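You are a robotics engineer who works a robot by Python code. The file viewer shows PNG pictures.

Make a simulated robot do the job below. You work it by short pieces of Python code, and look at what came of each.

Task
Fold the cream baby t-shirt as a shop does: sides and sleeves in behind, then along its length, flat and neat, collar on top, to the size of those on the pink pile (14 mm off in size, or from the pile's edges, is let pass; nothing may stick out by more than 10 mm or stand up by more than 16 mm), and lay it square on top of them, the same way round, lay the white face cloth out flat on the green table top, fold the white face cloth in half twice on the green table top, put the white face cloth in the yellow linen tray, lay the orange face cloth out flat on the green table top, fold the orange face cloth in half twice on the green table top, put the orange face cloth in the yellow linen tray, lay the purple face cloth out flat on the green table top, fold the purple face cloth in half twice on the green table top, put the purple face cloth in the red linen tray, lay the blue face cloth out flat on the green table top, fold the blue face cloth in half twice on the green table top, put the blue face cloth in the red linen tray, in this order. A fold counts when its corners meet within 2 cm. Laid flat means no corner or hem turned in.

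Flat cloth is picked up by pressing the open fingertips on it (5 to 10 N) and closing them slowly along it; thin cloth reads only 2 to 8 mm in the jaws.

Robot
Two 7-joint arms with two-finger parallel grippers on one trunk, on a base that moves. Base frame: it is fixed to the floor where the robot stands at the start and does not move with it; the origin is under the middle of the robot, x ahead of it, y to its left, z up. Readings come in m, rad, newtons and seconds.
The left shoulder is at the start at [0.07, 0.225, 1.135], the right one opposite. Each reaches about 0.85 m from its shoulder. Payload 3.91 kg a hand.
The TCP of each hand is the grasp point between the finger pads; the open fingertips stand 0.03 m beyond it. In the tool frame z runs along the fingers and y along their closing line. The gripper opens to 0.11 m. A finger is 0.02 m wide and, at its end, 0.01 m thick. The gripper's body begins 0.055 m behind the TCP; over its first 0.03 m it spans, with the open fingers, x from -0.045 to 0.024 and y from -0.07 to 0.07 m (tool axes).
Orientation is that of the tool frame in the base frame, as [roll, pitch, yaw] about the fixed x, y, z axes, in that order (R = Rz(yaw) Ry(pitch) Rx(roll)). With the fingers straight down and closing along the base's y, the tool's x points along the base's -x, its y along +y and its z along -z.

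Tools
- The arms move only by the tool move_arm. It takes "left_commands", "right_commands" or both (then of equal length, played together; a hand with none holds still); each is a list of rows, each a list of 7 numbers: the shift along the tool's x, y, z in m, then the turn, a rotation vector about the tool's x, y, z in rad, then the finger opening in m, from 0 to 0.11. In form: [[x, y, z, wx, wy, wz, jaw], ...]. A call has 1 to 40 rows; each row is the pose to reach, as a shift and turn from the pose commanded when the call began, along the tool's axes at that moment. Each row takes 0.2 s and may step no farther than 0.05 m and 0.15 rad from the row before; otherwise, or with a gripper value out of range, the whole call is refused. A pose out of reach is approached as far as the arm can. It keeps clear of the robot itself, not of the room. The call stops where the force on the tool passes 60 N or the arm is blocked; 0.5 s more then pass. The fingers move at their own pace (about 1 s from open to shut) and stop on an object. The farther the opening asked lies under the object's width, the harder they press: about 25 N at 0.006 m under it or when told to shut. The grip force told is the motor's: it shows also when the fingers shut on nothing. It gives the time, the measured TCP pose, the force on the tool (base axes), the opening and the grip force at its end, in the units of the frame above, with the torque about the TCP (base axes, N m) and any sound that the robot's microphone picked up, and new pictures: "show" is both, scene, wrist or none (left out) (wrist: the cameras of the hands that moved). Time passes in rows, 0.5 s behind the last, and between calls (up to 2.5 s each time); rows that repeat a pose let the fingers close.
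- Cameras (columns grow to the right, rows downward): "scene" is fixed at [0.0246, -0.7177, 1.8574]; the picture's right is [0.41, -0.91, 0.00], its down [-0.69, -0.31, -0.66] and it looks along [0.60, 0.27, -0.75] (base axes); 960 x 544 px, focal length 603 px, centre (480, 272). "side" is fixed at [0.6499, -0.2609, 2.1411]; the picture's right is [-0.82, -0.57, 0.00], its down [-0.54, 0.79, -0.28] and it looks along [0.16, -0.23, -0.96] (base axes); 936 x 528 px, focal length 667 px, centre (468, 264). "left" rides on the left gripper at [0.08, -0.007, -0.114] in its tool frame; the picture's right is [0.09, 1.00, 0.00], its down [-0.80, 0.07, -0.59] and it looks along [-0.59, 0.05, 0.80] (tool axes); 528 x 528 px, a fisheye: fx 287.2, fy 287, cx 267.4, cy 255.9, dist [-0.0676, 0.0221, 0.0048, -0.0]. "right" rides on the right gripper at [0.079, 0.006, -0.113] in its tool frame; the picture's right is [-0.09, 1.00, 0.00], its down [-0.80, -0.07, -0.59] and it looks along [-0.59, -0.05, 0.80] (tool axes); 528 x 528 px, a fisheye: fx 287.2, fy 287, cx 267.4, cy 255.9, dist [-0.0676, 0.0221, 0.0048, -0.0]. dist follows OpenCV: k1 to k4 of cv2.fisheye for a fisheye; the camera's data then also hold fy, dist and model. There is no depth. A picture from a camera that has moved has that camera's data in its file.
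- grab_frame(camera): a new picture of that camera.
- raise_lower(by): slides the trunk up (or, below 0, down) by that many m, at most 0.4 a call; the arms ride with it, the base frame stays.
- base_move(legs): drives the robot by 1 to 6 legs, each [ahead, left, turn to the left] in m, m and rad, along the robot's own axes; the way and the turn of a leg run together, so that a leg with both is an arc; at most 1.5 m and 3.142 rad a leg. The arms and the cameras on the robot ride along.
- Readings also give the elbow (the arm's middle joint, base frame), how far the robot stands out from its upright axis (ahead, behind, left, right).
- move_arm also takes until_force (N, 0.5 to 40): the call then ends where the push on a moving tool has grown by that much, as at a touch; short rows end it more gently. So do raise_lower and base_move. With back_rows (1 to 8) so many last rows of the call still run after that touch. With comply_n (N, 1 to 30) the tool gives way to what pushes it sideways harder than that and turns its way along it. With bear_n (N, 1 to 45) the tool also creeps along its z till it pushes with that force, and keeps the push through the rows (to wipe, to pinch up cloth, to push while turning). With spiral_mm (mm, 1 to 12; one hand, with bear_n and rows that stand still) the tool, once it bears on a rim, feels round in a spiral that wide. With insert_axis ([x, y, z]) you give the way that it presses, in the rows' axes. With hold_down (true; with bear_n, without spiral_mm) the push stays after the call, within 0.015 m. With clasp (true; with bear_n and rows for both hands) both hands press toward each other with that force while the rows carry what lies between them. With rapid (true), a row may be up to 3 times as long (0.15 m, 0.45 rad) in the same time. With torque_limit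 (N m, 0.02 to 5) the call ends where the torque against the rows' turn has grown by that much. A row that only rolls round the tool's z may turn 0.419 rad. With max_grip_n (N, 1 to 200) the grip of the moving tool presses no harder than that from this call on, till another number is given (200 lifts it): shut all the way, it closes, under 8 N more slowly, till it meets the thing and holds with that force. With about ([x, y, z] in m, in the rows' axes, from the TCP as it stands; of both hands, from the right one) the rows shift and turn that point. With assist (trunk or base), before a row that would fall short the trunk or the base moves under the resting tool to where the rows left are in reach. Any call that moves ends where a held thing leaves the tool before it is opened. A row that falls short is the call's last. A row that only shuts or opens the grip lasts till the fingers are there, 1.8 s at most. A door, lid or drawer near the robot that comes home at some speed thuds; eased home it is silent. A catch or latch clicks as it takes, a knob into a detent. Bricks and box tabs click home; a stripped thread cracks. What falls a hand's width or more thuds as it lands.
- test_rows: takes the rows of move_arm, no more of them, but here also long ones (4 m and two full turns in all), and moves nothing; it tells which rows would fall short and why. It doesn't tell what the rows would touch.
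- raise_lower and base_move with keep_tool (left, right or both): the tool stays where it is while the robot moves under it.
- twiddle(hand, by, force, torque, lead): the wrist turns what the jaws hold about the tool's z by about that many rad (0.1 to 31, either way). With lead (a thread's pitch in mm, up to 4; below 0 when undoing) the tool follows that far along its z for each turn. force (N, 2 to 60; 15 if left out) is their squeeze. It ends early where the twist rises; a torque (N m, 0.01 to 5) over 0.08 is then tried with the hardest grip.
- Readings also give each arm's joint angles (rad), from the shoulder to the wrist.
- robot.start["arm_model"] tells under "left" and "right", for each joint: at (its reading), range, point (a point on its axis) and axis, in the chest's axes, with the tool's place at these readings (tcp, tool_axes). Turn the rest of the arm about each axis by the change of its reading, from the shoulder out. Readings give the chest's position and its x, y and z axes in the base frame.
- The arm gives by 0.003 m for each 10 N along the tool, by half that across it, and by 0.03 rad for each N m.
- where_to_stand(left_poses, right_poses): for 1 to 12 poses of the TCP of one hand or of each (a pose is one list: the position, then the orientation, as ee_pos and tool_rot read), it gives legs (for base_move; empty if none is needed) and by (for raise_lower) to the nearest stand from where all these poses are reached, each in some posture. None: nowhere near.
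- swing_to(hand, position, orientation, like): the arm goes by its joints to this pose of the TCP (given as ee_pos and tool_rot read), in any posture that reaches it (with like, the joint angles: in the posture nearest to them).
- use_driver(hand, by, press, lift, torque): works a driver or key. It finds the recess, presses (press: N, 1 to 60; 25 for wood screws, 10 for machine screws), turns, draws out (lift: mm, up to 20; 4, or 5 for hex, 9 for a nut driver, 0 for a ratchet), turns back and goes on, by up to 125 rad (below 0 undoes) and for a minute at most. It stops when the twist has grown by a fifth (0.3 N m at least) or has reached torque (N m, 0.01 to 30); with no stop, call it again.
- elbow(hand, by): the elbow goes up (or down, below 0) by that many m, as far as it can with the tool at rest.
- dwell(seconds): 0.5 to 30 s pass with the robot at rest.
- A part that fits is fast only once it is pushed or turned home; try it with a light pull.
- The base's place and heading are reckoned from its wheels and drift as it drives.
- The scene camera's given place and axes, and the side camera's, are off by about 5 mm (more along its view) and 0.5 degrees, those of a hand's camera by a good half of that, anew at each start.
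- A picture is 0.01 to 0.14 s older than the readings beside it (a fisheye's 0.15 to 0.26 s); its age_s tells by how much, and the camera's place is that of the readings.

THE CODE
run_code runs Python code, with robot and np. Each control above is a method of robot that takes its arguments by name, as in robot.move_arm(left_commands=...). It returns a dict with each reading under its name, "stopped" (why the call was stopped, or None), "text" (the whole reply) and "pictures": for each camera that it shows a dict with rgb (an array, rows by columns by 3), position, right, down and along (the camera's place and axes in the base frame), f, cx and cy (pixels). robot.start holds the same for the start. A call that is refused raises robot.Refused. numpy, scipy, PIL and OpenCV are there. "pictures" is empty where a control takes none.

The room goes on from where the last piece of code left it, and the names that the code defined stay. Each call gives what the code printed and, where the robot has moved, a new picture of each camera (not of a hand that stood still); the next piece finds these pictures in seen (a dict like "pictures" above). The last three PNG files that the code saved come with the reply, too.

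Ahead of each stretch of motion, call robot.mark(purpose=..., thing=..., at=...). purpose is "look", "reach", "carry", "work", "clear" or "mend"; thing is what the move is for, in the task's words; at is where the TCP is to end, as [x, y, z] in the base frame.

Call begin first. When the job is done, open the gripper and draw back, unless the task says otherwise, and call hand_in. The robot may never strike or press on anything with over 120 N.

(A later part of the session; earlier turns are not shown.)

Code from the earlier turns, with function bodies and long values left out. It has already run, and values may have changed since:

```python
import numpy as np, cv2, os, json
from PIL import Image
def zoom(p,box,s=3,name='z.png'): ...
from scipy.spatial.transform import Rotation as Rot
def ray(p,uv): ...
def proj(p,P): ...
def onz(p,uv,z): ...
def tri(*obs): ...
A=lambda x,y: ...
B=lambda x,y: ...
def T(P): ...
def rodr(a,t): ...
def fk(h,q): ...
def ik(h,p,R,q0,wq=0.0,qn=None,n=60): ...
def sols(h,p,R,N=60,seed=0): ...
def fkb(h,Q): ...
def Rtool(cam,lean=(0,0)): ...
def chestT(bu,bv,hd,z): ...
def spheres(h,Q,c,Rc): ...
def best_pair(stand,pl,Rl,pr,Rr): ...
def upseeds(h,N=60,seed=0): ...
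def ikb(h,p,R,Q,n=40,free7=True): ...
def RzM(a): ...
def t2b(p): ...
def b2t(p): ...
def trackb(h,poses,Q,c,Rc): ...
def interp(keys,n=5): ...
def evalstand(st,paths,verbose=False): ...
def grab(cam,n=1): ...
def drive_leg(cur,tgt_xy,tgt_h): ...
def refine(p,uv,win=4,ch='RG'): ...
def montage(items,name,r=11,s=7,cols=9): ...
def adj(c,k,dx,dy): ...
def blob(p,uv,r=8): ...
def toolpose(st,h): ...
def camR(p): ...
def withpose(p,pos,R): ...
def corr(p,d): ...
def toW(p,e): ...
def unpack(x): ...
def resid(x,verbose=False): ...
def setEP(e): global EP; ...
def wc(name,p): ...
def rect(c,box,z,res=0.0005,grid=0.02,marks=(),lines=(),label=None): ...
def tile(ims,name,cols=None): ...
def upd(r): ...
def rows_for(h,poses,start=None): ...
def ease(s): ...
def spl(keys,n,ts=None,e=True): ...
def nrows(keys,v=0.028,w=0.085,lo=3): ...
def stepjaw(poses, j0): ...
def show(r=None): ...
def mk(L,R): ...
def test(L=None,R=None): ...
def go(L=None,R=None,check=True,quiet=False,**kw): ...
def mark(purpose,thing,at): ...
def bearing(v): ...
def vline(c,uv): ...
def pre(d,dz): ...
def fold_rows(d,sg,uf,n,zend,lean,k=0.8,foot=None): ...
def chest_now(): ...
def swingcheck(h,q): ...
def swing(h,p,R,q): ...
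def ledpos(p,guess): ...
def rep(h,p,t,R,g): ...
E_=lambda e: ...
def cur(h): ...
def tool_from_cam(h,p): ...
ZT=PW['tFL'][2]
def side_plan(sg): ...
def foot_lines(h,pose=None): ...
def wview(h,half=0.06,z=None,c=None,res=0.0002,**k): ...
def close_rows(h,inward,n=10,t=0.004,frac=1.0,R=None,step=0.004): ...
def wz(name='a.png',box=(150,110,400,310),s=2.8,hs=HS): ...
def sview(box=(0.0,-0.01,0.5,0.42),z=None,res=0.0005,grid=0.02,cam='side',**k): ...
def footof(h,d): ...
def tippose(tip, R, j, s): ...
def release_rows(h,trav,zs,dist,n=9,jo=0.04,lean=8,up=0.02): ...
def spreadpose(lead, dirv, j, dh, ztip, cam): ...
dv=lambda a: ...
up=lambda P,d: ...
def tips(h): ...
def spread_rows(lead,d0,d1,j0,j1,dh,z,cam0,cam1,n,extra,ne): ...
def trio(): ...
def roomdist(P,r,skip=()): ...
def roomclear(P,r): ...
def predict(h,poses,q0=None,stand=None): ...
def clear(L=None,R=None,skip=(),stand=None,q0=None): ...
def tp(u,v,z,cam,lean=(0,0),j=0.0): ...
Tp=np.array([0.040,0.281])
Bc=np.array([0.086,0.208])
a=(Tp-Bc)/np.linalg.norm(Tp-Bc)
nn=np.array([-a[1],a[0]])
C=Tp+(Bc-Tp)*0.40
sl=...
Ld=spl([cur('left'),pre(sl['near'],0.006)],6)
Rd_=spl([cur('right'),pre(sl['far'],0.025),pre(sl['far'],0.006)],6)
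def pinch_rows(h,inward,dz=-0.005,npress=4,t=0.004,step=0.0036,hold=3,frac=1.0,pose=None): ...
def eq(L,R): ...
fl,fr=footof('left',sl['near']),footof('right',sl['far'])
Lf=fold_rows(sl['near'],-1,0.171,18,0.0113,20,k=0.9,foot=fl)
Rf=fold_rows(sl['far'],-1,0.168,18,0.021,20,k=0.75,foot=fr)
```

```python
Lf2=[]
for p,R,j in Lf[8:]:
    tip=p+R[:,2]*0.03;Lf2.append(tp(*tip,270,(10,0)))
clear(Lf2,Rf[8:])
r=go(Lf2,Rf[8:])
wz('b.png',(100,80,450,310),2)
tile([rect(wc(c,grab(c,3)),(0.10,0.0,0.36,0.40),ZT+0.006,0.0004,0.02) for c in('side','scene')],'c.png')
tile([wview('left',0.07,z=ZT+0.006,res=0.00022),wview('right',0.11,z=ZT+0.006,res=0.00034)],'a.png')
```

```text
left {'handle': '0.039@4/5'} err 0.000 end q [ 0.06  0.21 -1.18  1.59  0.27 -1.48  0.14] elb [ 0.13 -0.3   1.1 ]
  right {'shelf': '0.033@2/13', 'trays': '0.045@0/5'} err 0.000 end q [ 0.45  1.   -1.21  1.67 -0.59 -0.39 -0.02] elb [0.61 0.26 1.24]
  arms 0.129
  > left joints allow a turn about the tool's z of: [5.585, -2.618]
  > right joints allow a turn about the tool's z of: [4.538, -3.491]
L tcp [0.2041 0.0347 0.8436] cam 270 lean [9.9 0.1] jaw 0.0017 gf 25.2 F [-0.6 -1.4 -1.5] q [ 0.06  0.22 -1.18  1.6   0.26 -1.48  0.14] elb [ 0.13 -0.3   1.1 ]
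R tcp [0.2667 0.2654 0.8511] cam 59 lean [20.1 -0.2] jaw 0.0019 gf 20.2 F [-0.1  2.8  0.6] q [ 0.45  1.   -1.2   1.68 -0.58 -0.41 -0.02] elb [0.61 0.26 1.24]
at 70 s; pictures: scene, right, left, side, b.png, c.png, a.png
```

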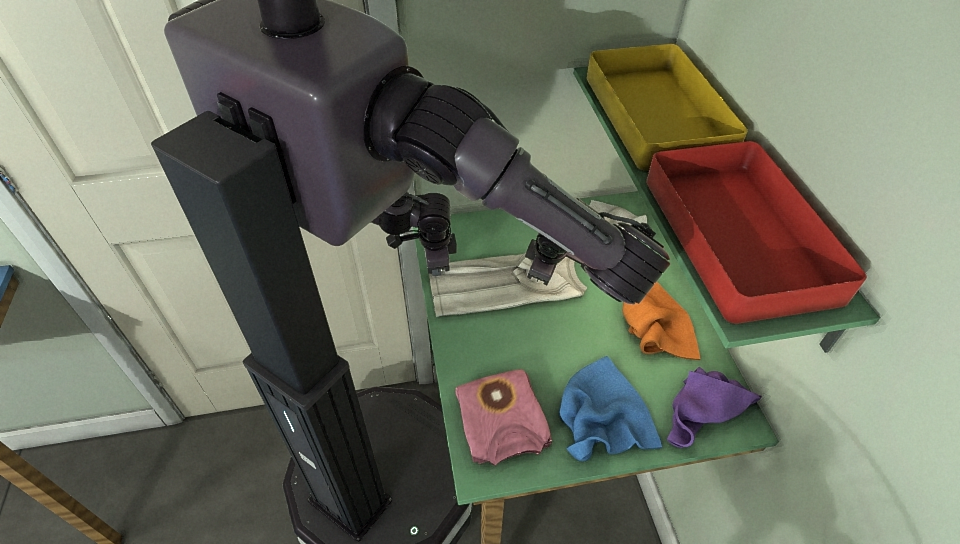

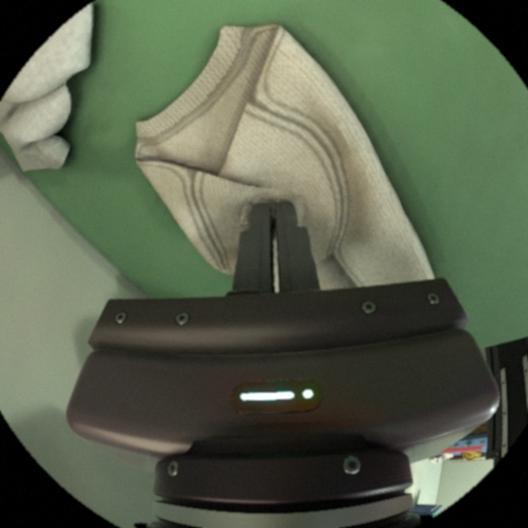

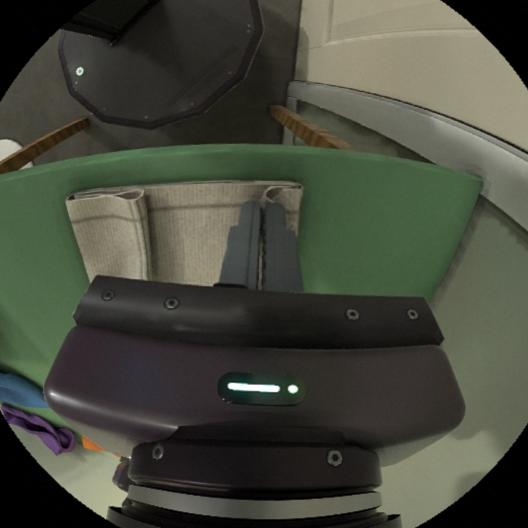

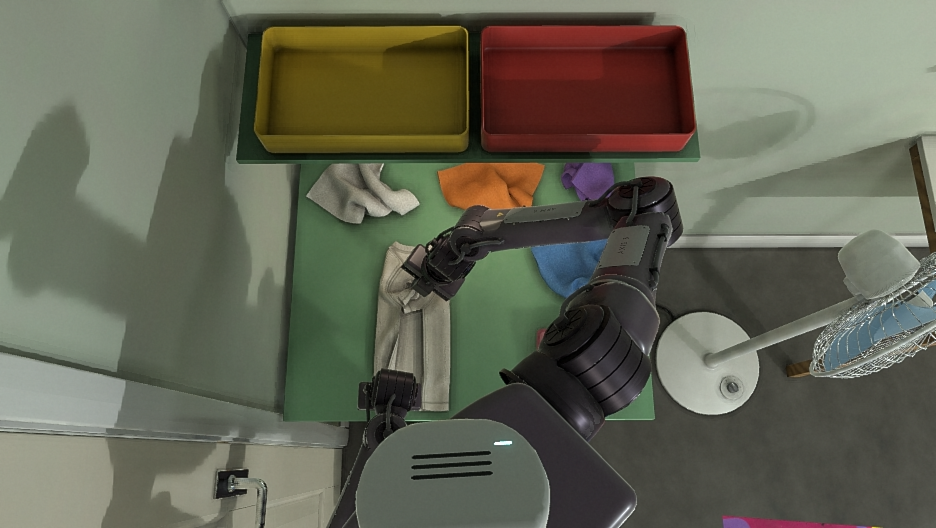

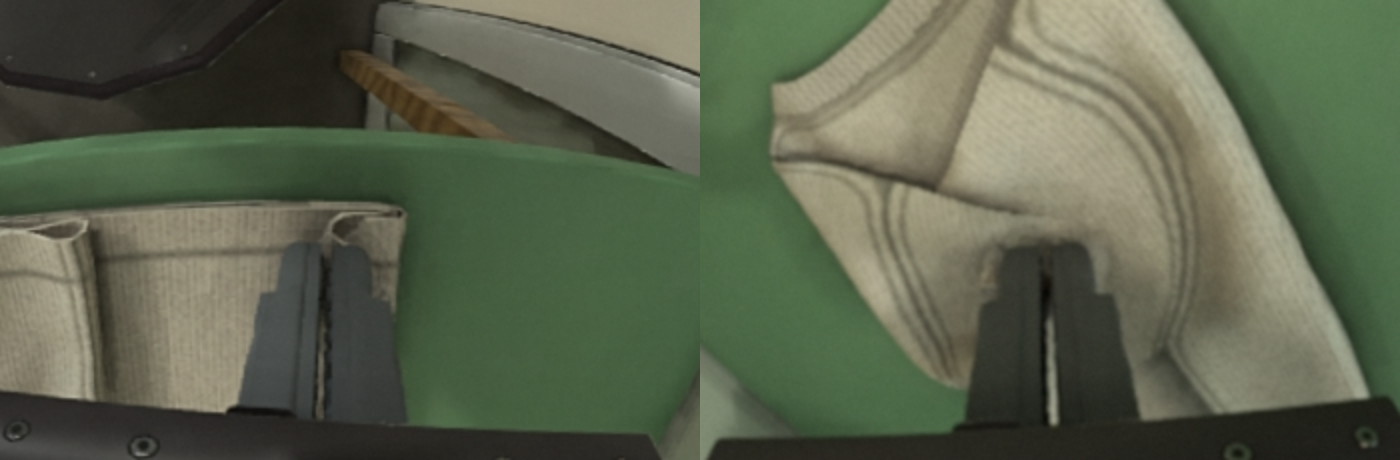

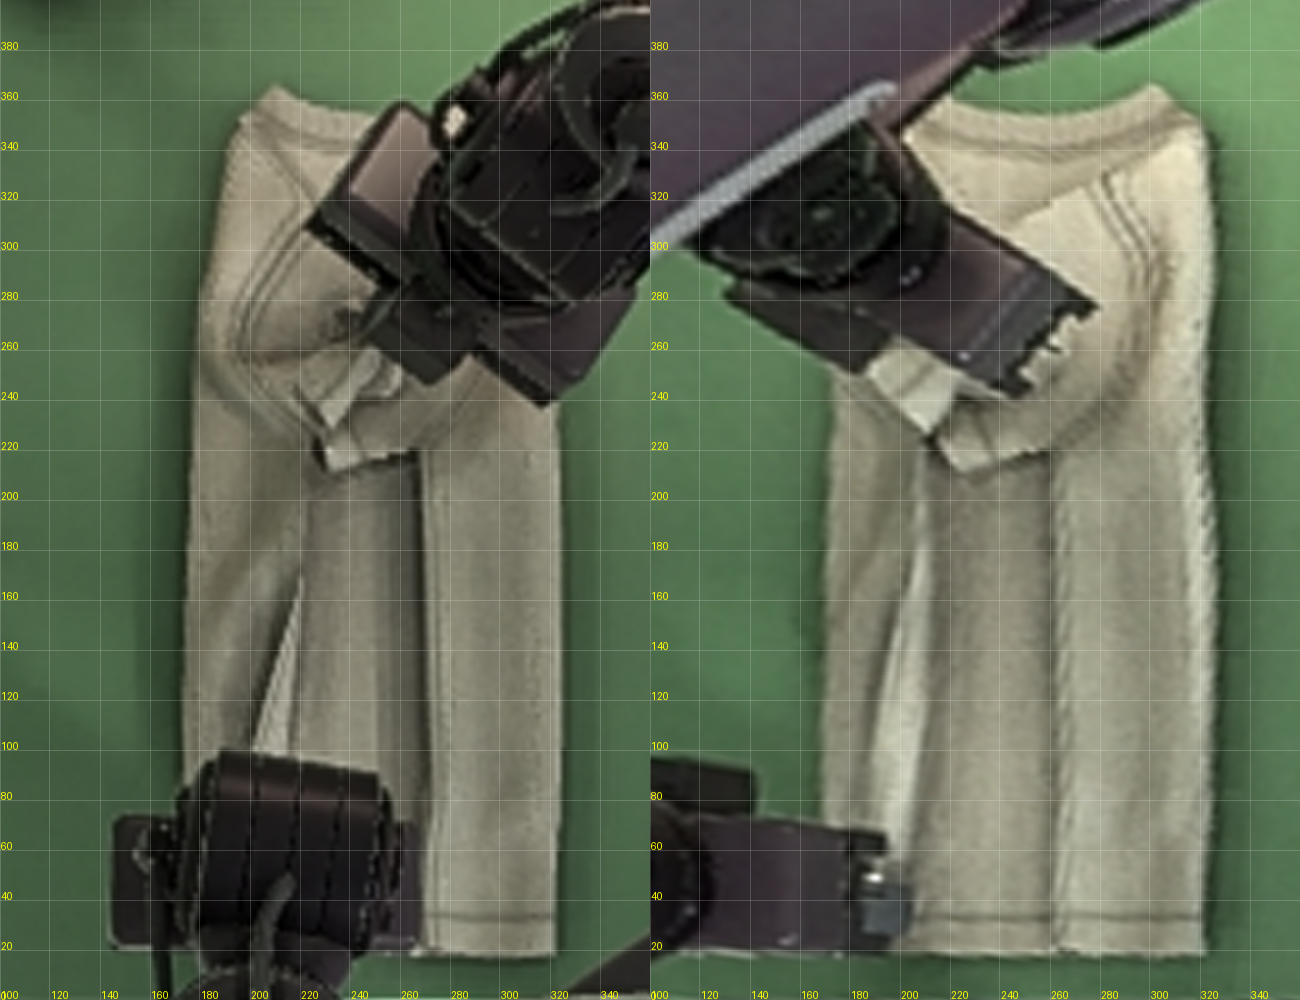

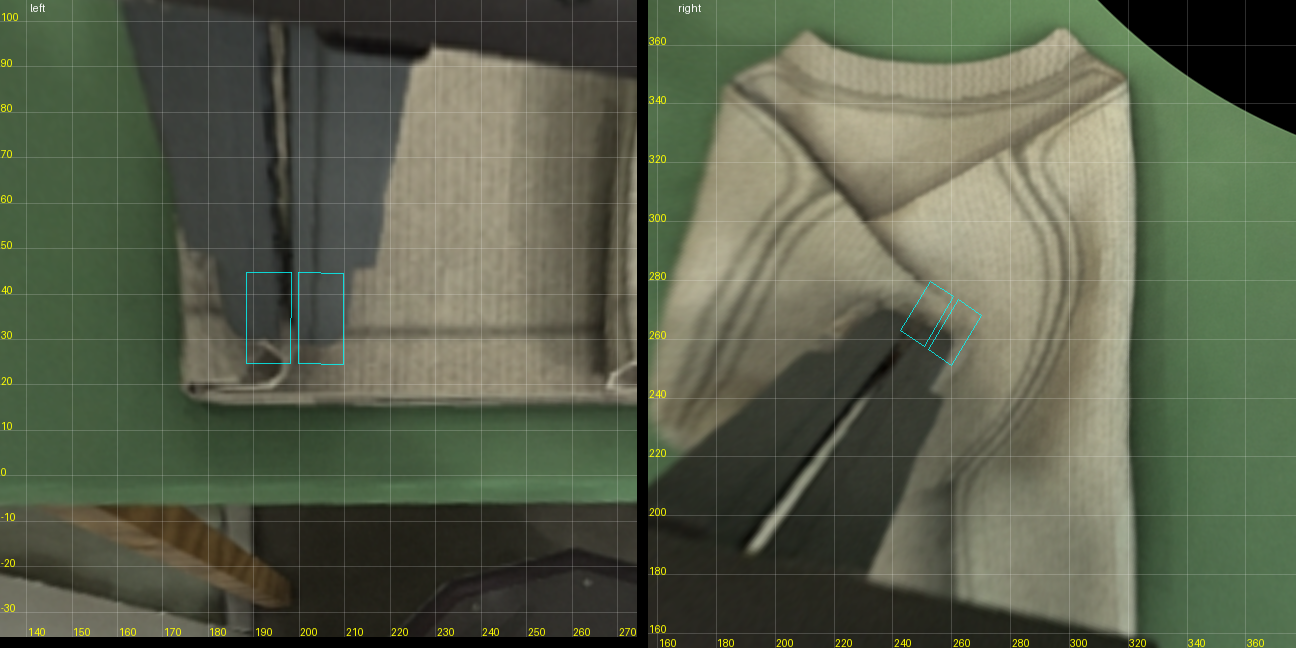

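```python
cl,cr=cur('left'),cur('right')
Lr=spl([cl,tp(0.199,0.036,0.8138,270,(3,0),0.025),tp(0.198,0.04,0.8135,270,(0,0),0.05)],5,e=False)
Lr+=spl([Lr[-1],tp(0.240,0.04,0.8135,270,(0,0),0.012)],7)
Lr+=spl([Lr[-1],tp(0.243,0.04,0.86,270,(0,-4),0.02)],4)
Rr=spl([cr,tp(0.258,0.266,0.825,59,(14,0),0.022),tp(0.262,0.266,0.835,59,(8,0),0.04),tp(0.262,0.262,0.875,59,(4,-5),0.04)],10)
Lr,Rr=eq(Lr,Rr);clear(Lr,Rr)
mark('clear','cream baby t-shirt',Rr[-1][0])
r=go(Lr,Rr)
tile([rect(wc(c,grab(c,3)),(0.10,0.0,0.36,0.40),ZT+0.006,0.0004,0.02) for c in('side','scene')],'c.png')
tile([wview('left',0.1,z=ZT+0.006,res=0.0003),wview('right',0.11,z=ZT+0.012,res=0.00032,c=(0.25,0.27))],'a.png')
```

```text
left {'handle': '0.051@0/5'} err 0.000 end q [-0.11  0.18 -1.03  1.77  0.2  -1.5   0.06] elb [ 0.17 -0.33  1.1 ]
  right {'shelf': '0.035@6/13', 'trays': '0.053@10/5'} err 0.000 end q [ 0.63  0.88 -1.18  1.74 -1.15 -0.67  0.33] elb [0.56 0.28 1.24]
  arms 0.110
  > left joints allow a turn about the tool's z of: [5.76, -2.618]
  > right joints allow a turn about the tool's z of: [6.109, -3.84]
L tcp [0.2425 0.038  0.8894] cam 270 lean [ 0.  -3.9] jaw 0.0196 gf 0.0 F [-1.3 -1.8 -2.8] q [-0.11  0.19 -1.03  1.78  0.2  -1.5   0.06] elb [ 0.16 -0.33  1.1 ]
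R tcp [0.2643 0.259  0.9046] cam 59 lean [ 4.5 -4.6] jaw 0.0395 gf 0.1 F [ 1.3  2.9 -1.1] q [ 0.63  0.89 -1.17  1.76 -1.15 -0.67  0.33] elb [0.57 0.28 1.24]
at 75 s; pictures: scene, right, left, side, c.png, a.png
```

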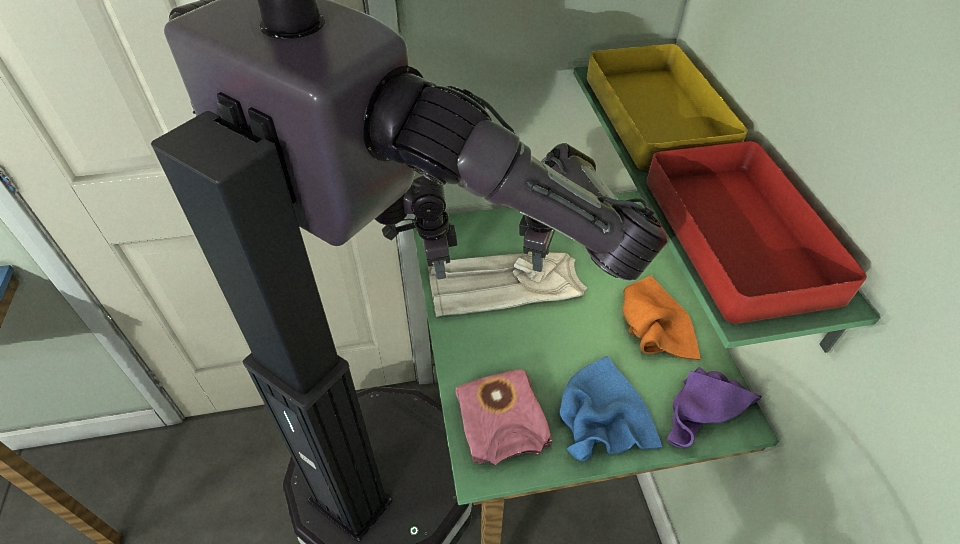

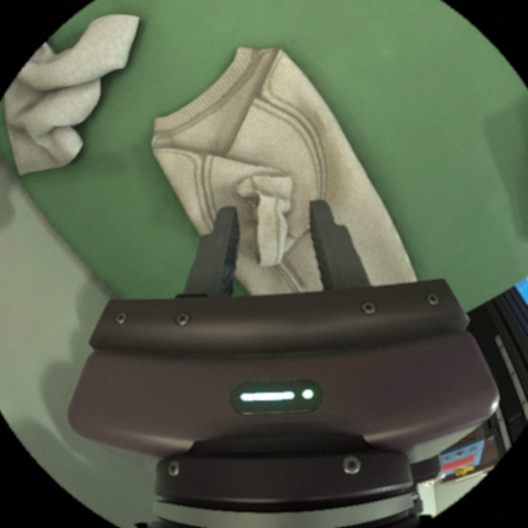

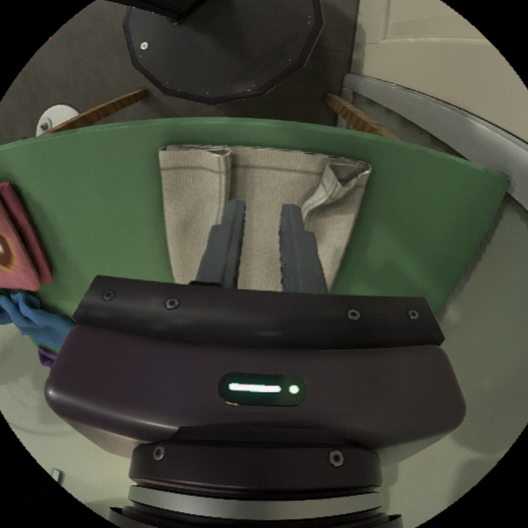

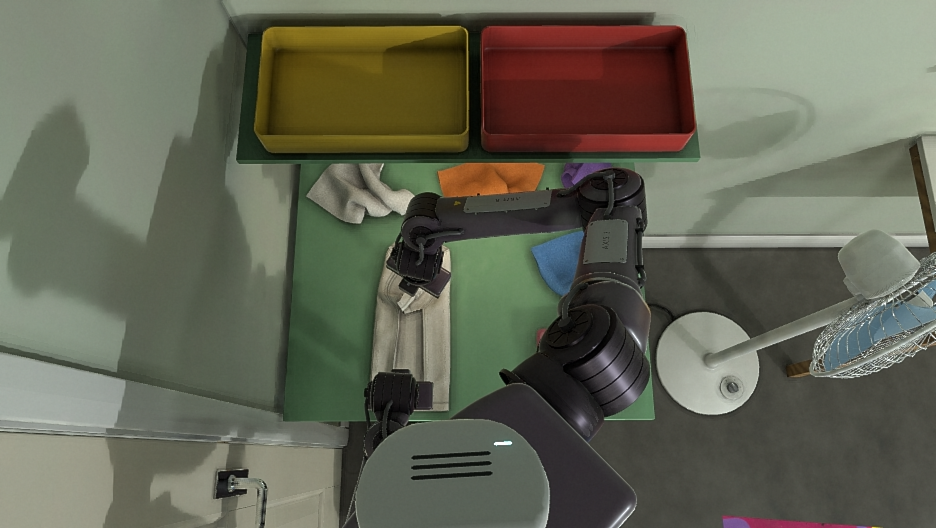

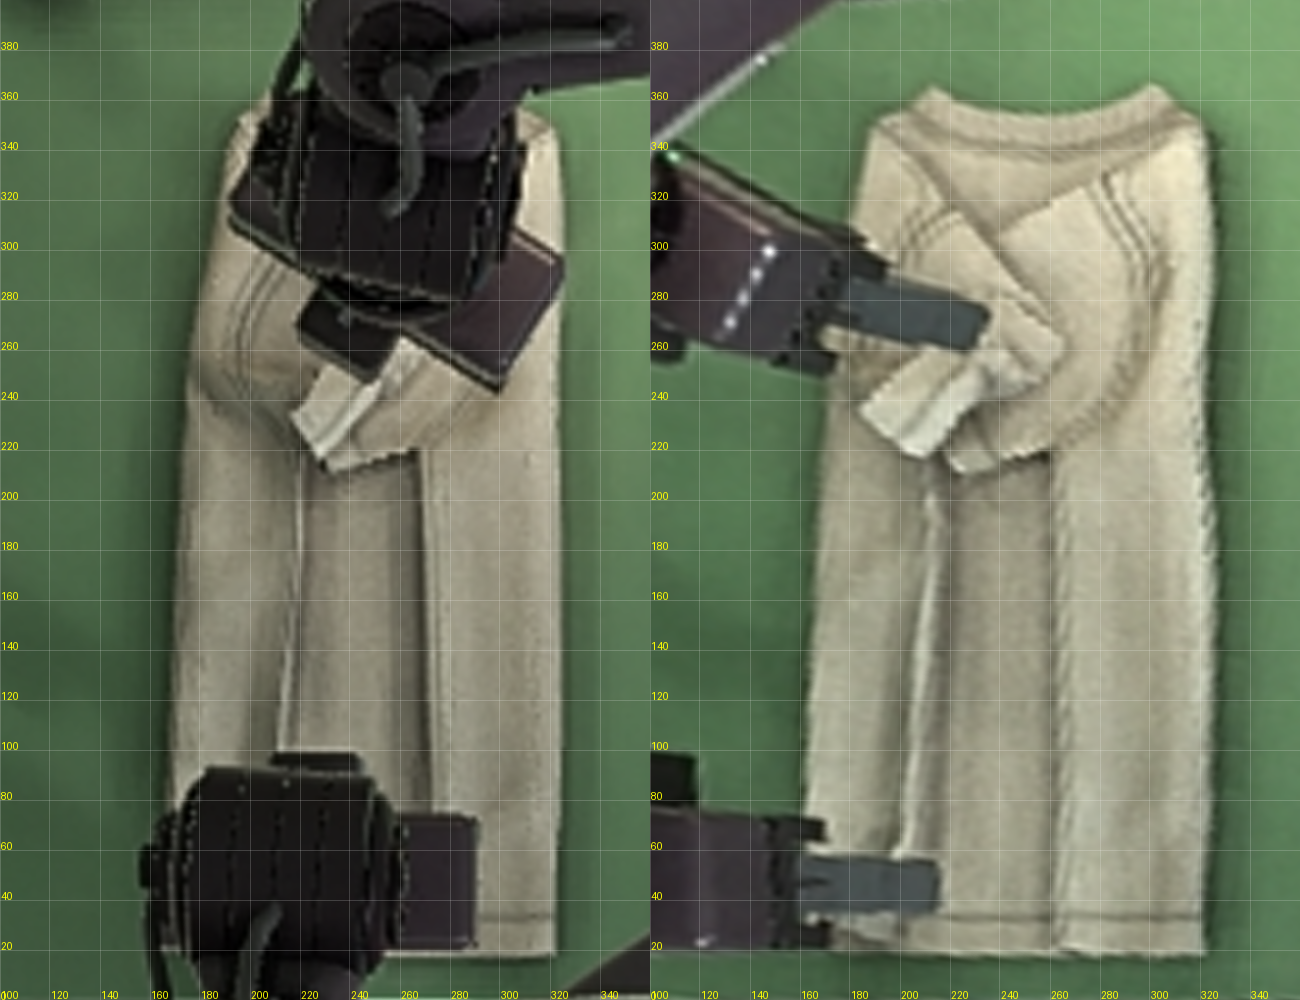

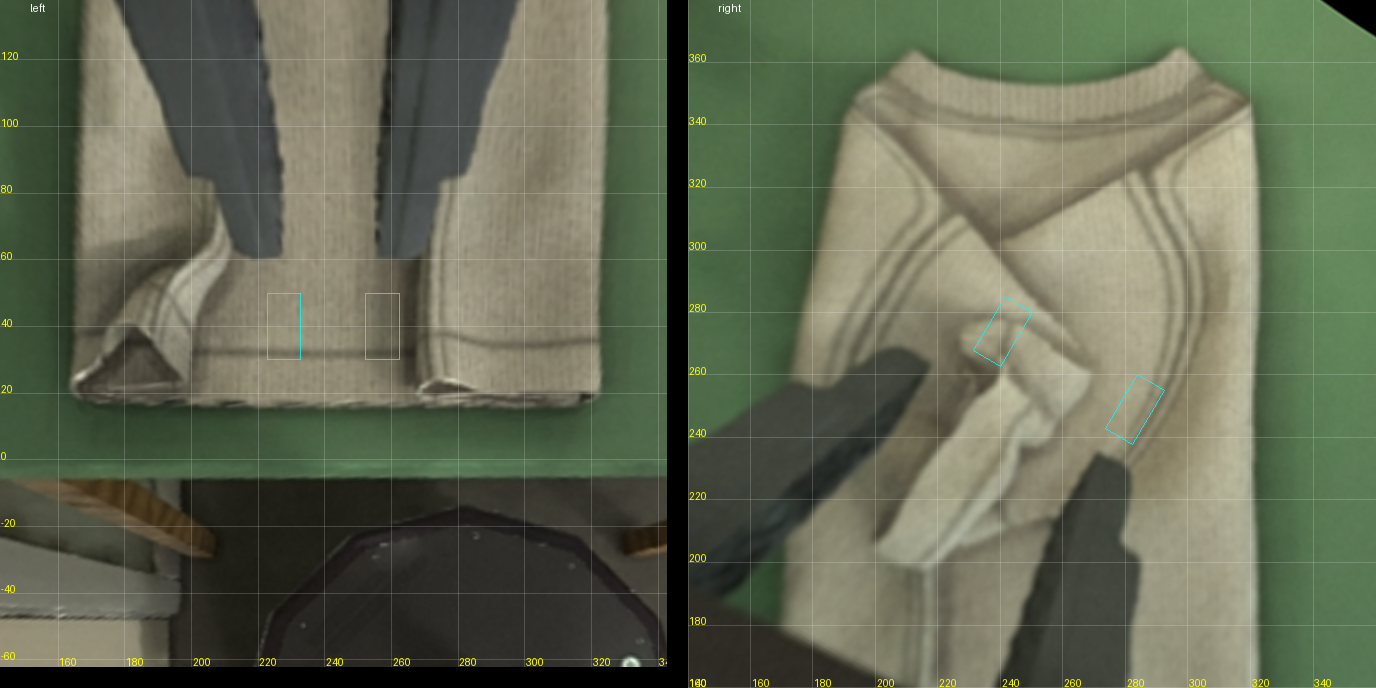

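```python
pr_,pl_,ps_,pc_=[grab(c,4) for c in('right','left','side','scene')]
def crop(p,box,s): return Image.fromarray(p['rgb']).crop(box).resize((int((box[2]-box[0])*s),int((box[3]-box[1])*s)),Image.BICUBIC)
tile([crop(pr_,(190,140,330,290),5),crop(pc_,(490,235,600,310),6.3)],'a.png')
tile([crop(pl_,(290,140,390,240),6),crop(pc_,(420,245,480,305),10)],'b.png')
```

```text
at 75 s; pictures: a.png, b.png
```

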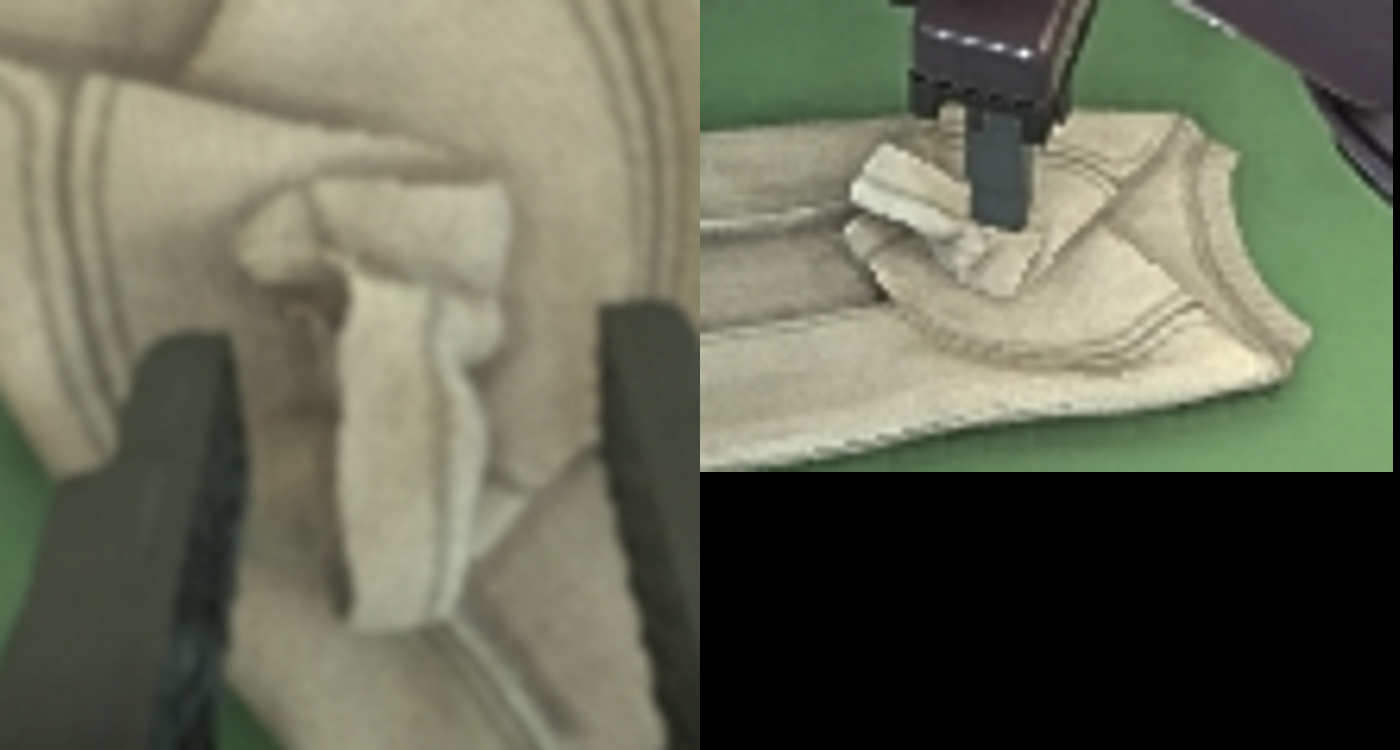

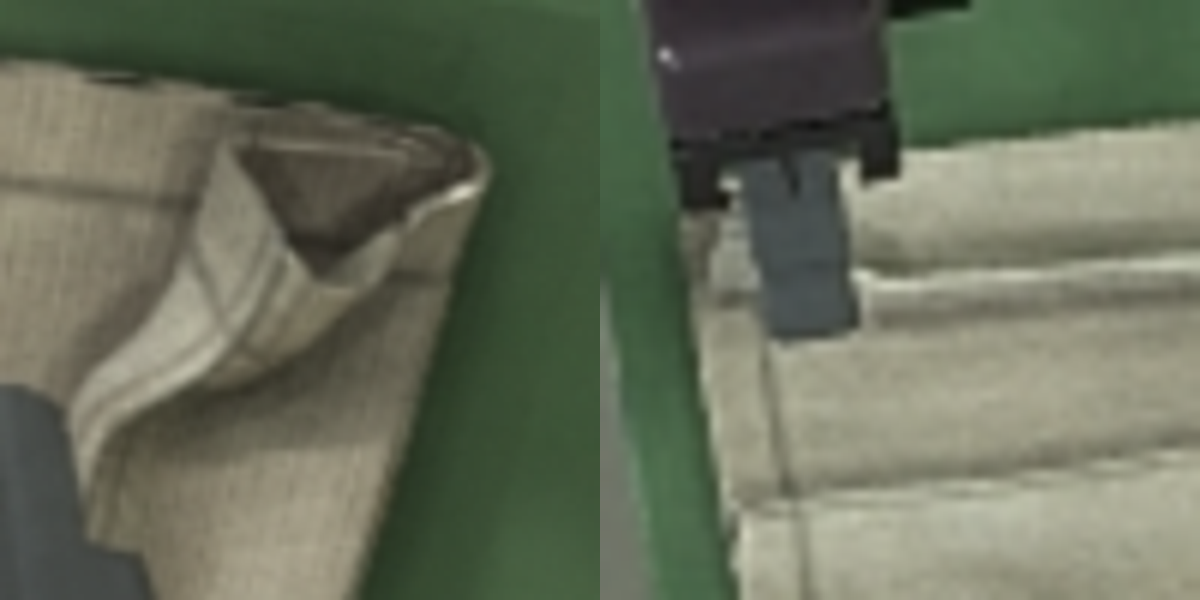

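```python
cl,cr=cur('left'),cur('right')
a=tp(0.219,0.263,0.8235,59,(0,-4));b=tp(0.297,0.224,0.8235,59,(0,-4))
Ra=spl([cr,up(a,0.035),a],7)+spl([a,b],10)
Ra+=spl([b,tp(0.31,0.21,0.85,59,(0,-4)),tp(0.33,0.18,0.89,59,(0,-4),0.0)],6)
g0=tp(0.184,0.031,0.8135,270,(0,0),0.044)
La=spl([cl,up(g0,0.035),g0],7)
La+=spl([g0,tp(0.192,0.030,0.8135,270,(0,0),0.0)],6,e=False)+[tp(0.192,0.030,0.8135,270)]
La+=spl([La[-1],tp(0.204,0.029,0.8135,270,(6,0))],3)
La+=spl([La[-1],tp(0.214,0.029,0.8135,270,(0,0),0.016),tp(0.243,0.029,0.8135,270,(0,0),0.016)],6,ts=[0,0.4,1],e=False)
La+=spl([La[-1],tp(0.243,0.03,0.87,270,(0,-4),0.016)],4)
La,Ra=eq(La,Ra);clear(La,Ra)
mark('mend','cream baby t-shirt',b[0])
r=go(La,Ra)
tile([rect(wc(c,grab(c,3)),(0.10,0.0,0.36,0.40),ZT+0.006,0.0004,0.02) for c in('side','scene')],'c.png')
tile([wview('left',0.1,z=ZT+0.006,res=0.0003),wview('right',0.11,z=ZT+0.012,res=0.00032,c=(0.25,0.27))],'a.png')
```

```text
left {} err 0.000 end q [-0.12  0.22 -1.05  1.83  0.23 -1.52  0.05] elb [ 0.16 -0.33  1.1 ]
  right {'shelf': '0.040@2/13', 'trays': '0.054@0/5'} err 0.000 end q [ 0.53  0.97 -1.23  2.03 -1.27 -0.78  0.59] elb [0.6  0.27 1.25]
  arms 0.065
  > left joints allow a turn about the tool's z of: [4.538, -4.014]
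  > right joints allow a turn about the tool's z of: [2.443, -3.84]
L tcp [0.2434 0.028  0.9006] cam 270 lean [ 0. -4.] jaw 0.0158 gf 0.0 F [-1.  -1.4 -4. ] q [-0.12  0.22 -1.05  1.84  0.22 -1.52  0.06] elb [ 0.16 -0.34  1.1 ]
R tcp [0.3293 0.1776 0.9204] cam 59 lean [-0.2 -4.3] jaw 0.0000 gf 17.3 F [ 0.6  3.8 -2.2] q [ 0.54  0.96 -1.24  2.04 -1.28 -0.8   0.62] elb [0.59 0.27 1.24]
at 80 s; pictures: scene, right, left, side, c.png, a.png
```

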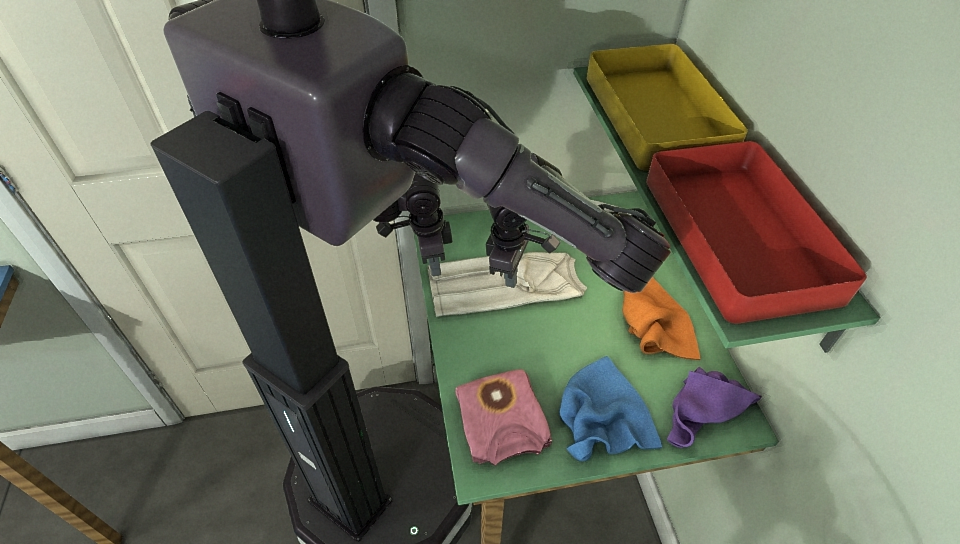

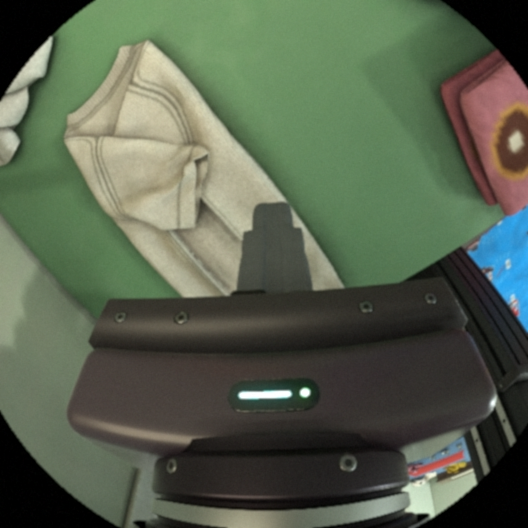

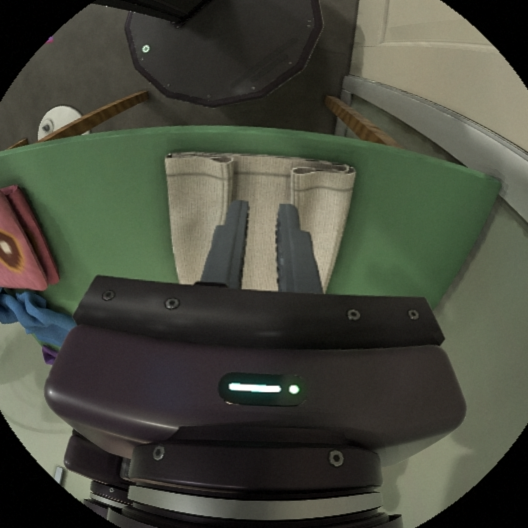

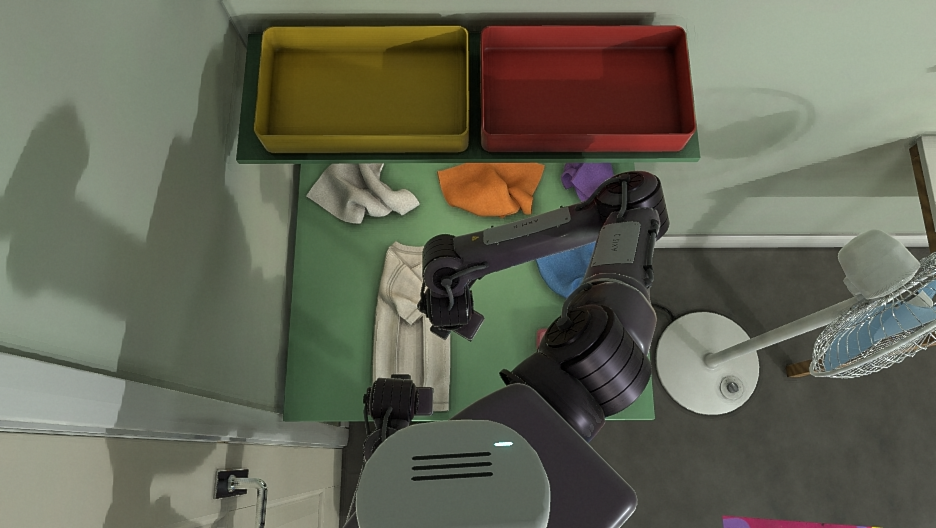

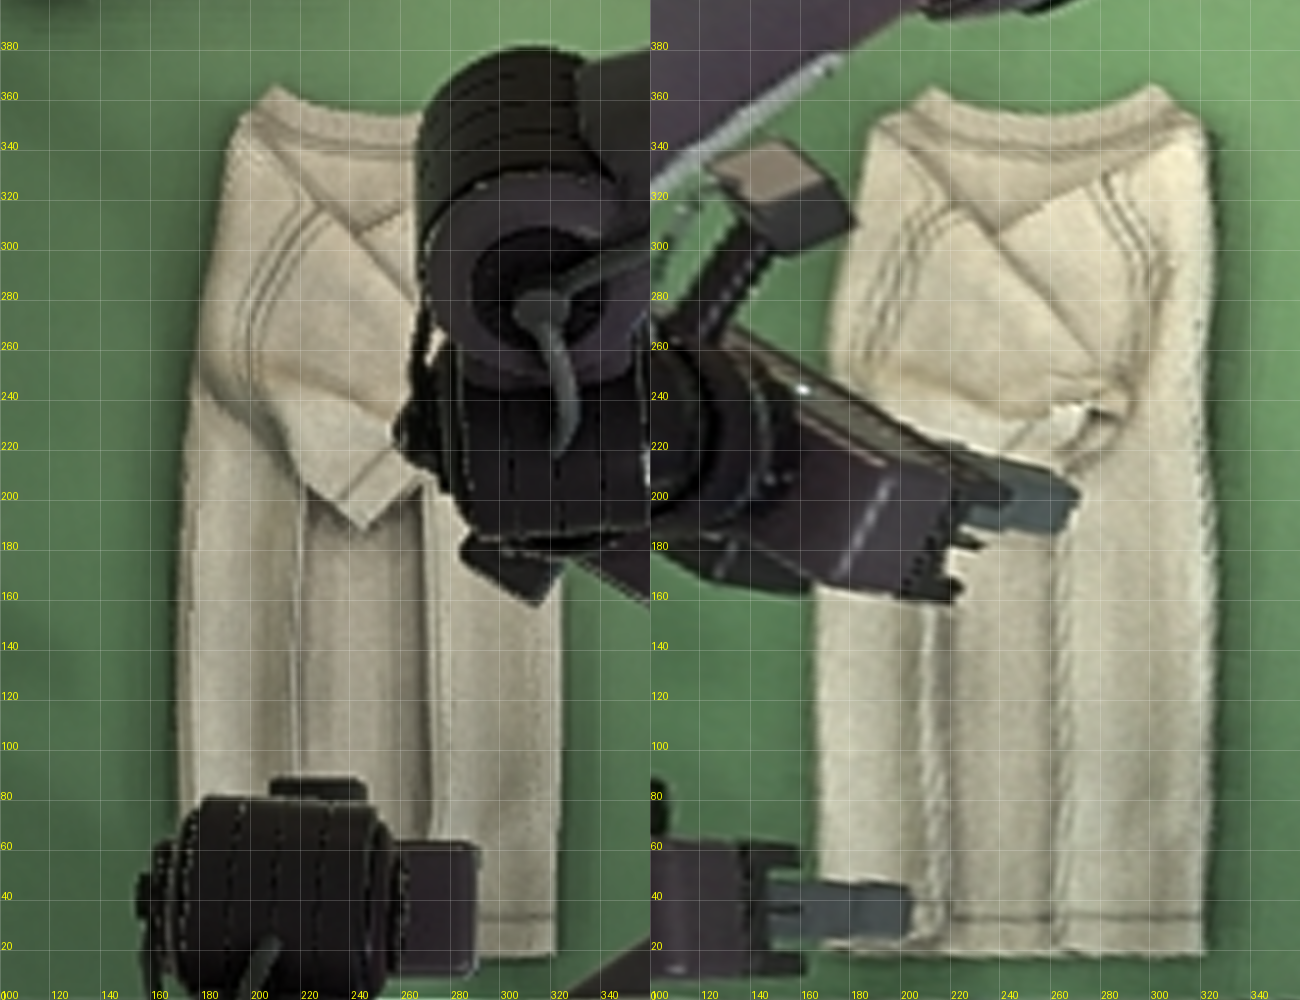

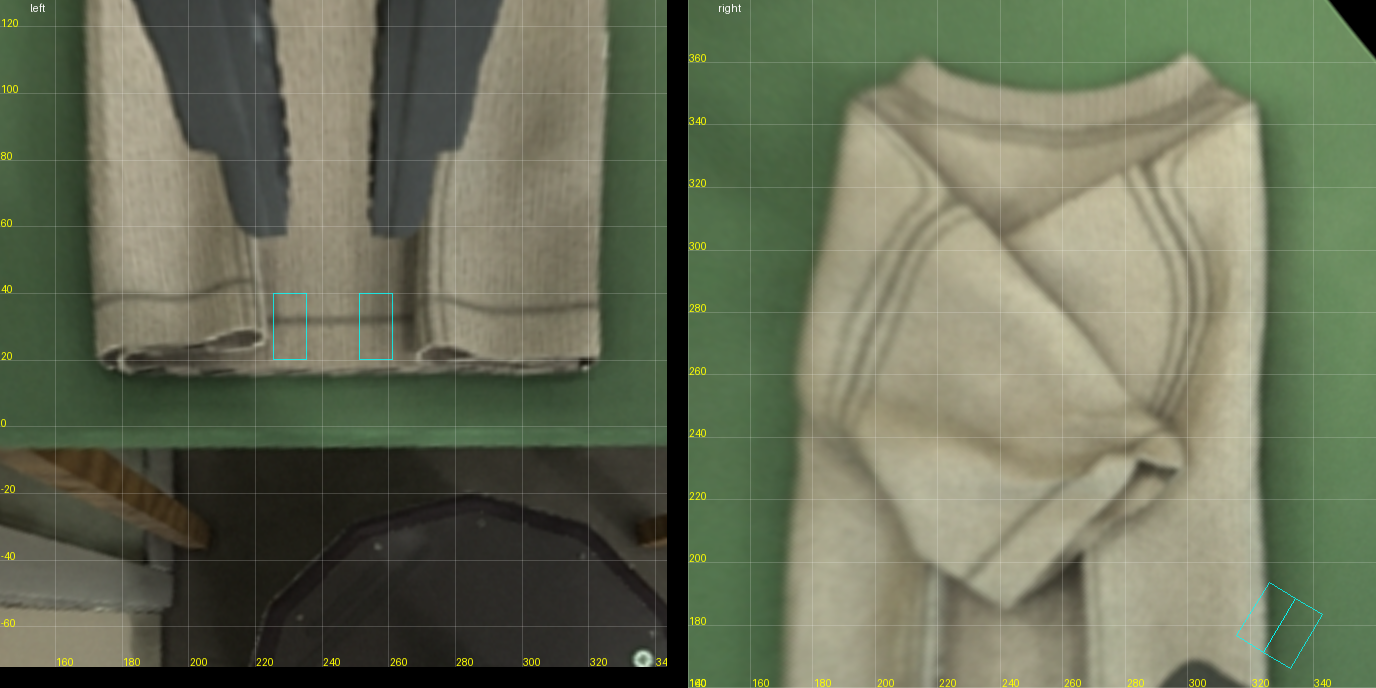

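```python
cams={c:wc(c,grab(c,5)) for c in('right','side','scene')}
def unrect(c,uv,z): return proj(c,np.r_[uv,z])
def tri2(*obs): return tri(*[(cams[c],unrect(cams[c],uv,z)) for c,uv,z in obs])
tile([rect(cams[c],(0.16,0.17,0.33,0.33),0.82,0.00035,0.01,label=c) for c in cams],'a.png')
```

```text
at 80 s; pictures: a.png
```

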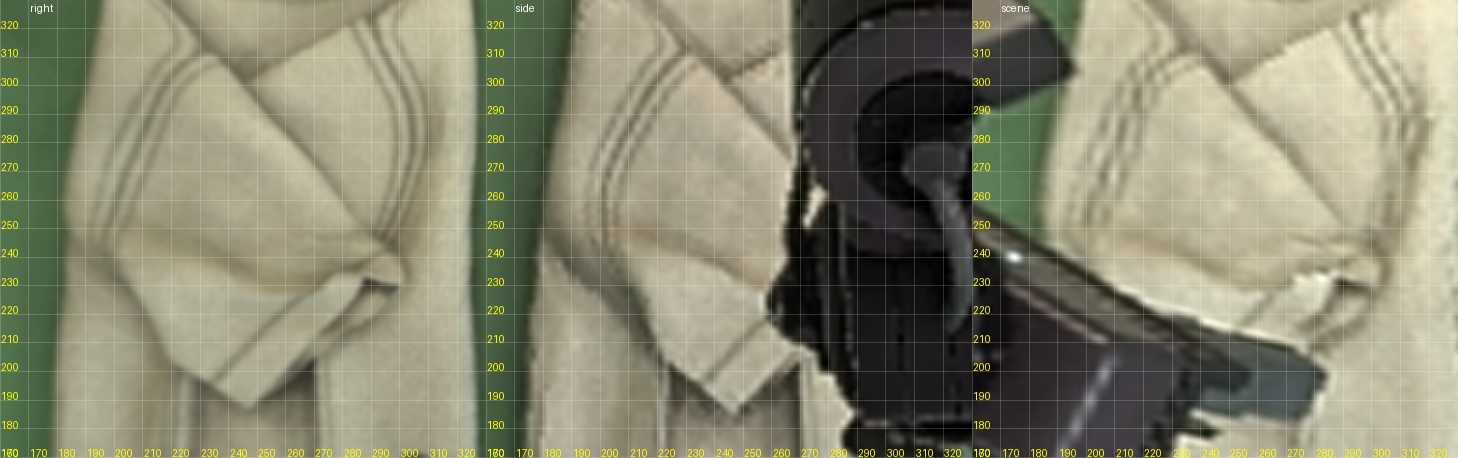

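```python
cr=cur('right')
g0=tp(0.279,0.234,0.8135,128,(0,-3),0.032)
Ra=spl([cr,up(g0,0.03),g0],12)+spl([g0,(g0[0],g0[1],0.0)],5,e=False)+[(g0[0],g0[1],0.0)]*2
clear(None,Ra)
mark('mend','cream baby t-shirt',g0[0])
r=go(None,Ra)
wz('a.png',(150,110,400,310),3.5,('right',))
```

```text
right {'shelf': '0.054@9/5', 'trays': '0.048@6/5'} err 0.000 end q [ 0.66  0.8  -1.38  1.6  -1.02 -0.64 -0.89] elb [0.54 0.27 1.23]
  arms 0.068
Traceback (most recent call last):
  File "code47", line 7, in <module>
    r=go(None,Ra)
  File "code16", line 58, in go
    r=robot.move_arm(**a,**kw);upd(r)
Refused: row 3 steps farther than a row can; nothing moved
at 80 s; pictures: scene, side
```

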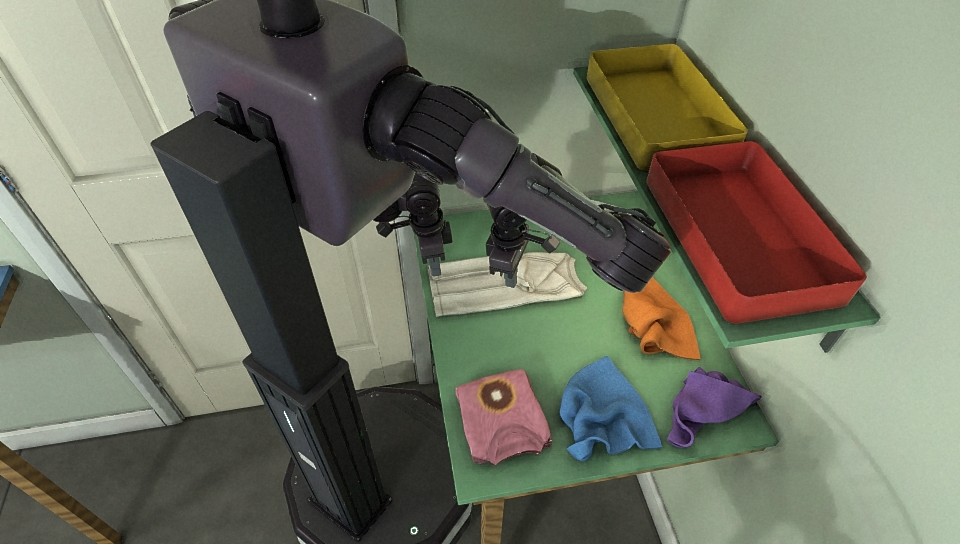

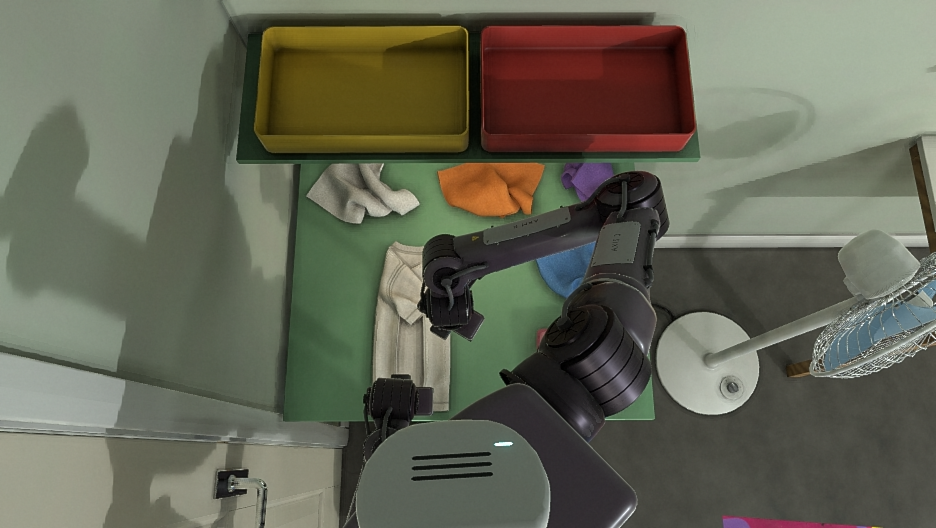

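```python
def maxstep(start,poses):
    m=0;a=start
    for b in poses:
        m=max(m,np.linalg.norm(np.array(b[0])-a[0])/0.045,Rot.from_matrix(b[1]@a[1].T).magnitude()/0.14);a=b
    return m
def aspl(*keysets,n=4,ts=None,e=True):
    while True:
        o=[None if k is None else spl(k,n,ts,e) for k in keysets]
        if all(k is None or maxstep(k[0],x)<=1 for k,x in zip(keysets,o)):return o if len(o)>1 else o[0]
        n+=1
Ra=aspl([cr,up(g0,0.03),g0],n=10)+spl([g0,(g0[0],g0[1],0.0)],5,e=False)+[(g0[0],g0[1],0.0)]*2
r=go(None,Ra)
wz('a.png',(150,110,400,310),3.5,('right',))
```

```text
> right joints allow a turn about the tool's z of: [6.283, -2.618]
L tcp [0.2433 0.0281 0.9003] cam 270 lean [-0.  -3.9] jaw 0.0158 gf 0.2 F [-0.7 -1.5 -3. ] q [-0.12  0.22 -1.05  1.84  0.22 -1.52  0.06] elb [ 0.16 -0.34  1.1 ]
R tcp [0.2795 0.2319 0.8432] cam 128 lean [-0.3 -2.6] jaw 0.0023 gf 24.7 F [ 1.4  4.1 -1.5] q [ 0.68  0.8  -1.4   1.61 -1.03 -0.64 -0.88] elb [0.54 0.27 1.23]
at 88 s; pictures: scene, right, side, a.png
```

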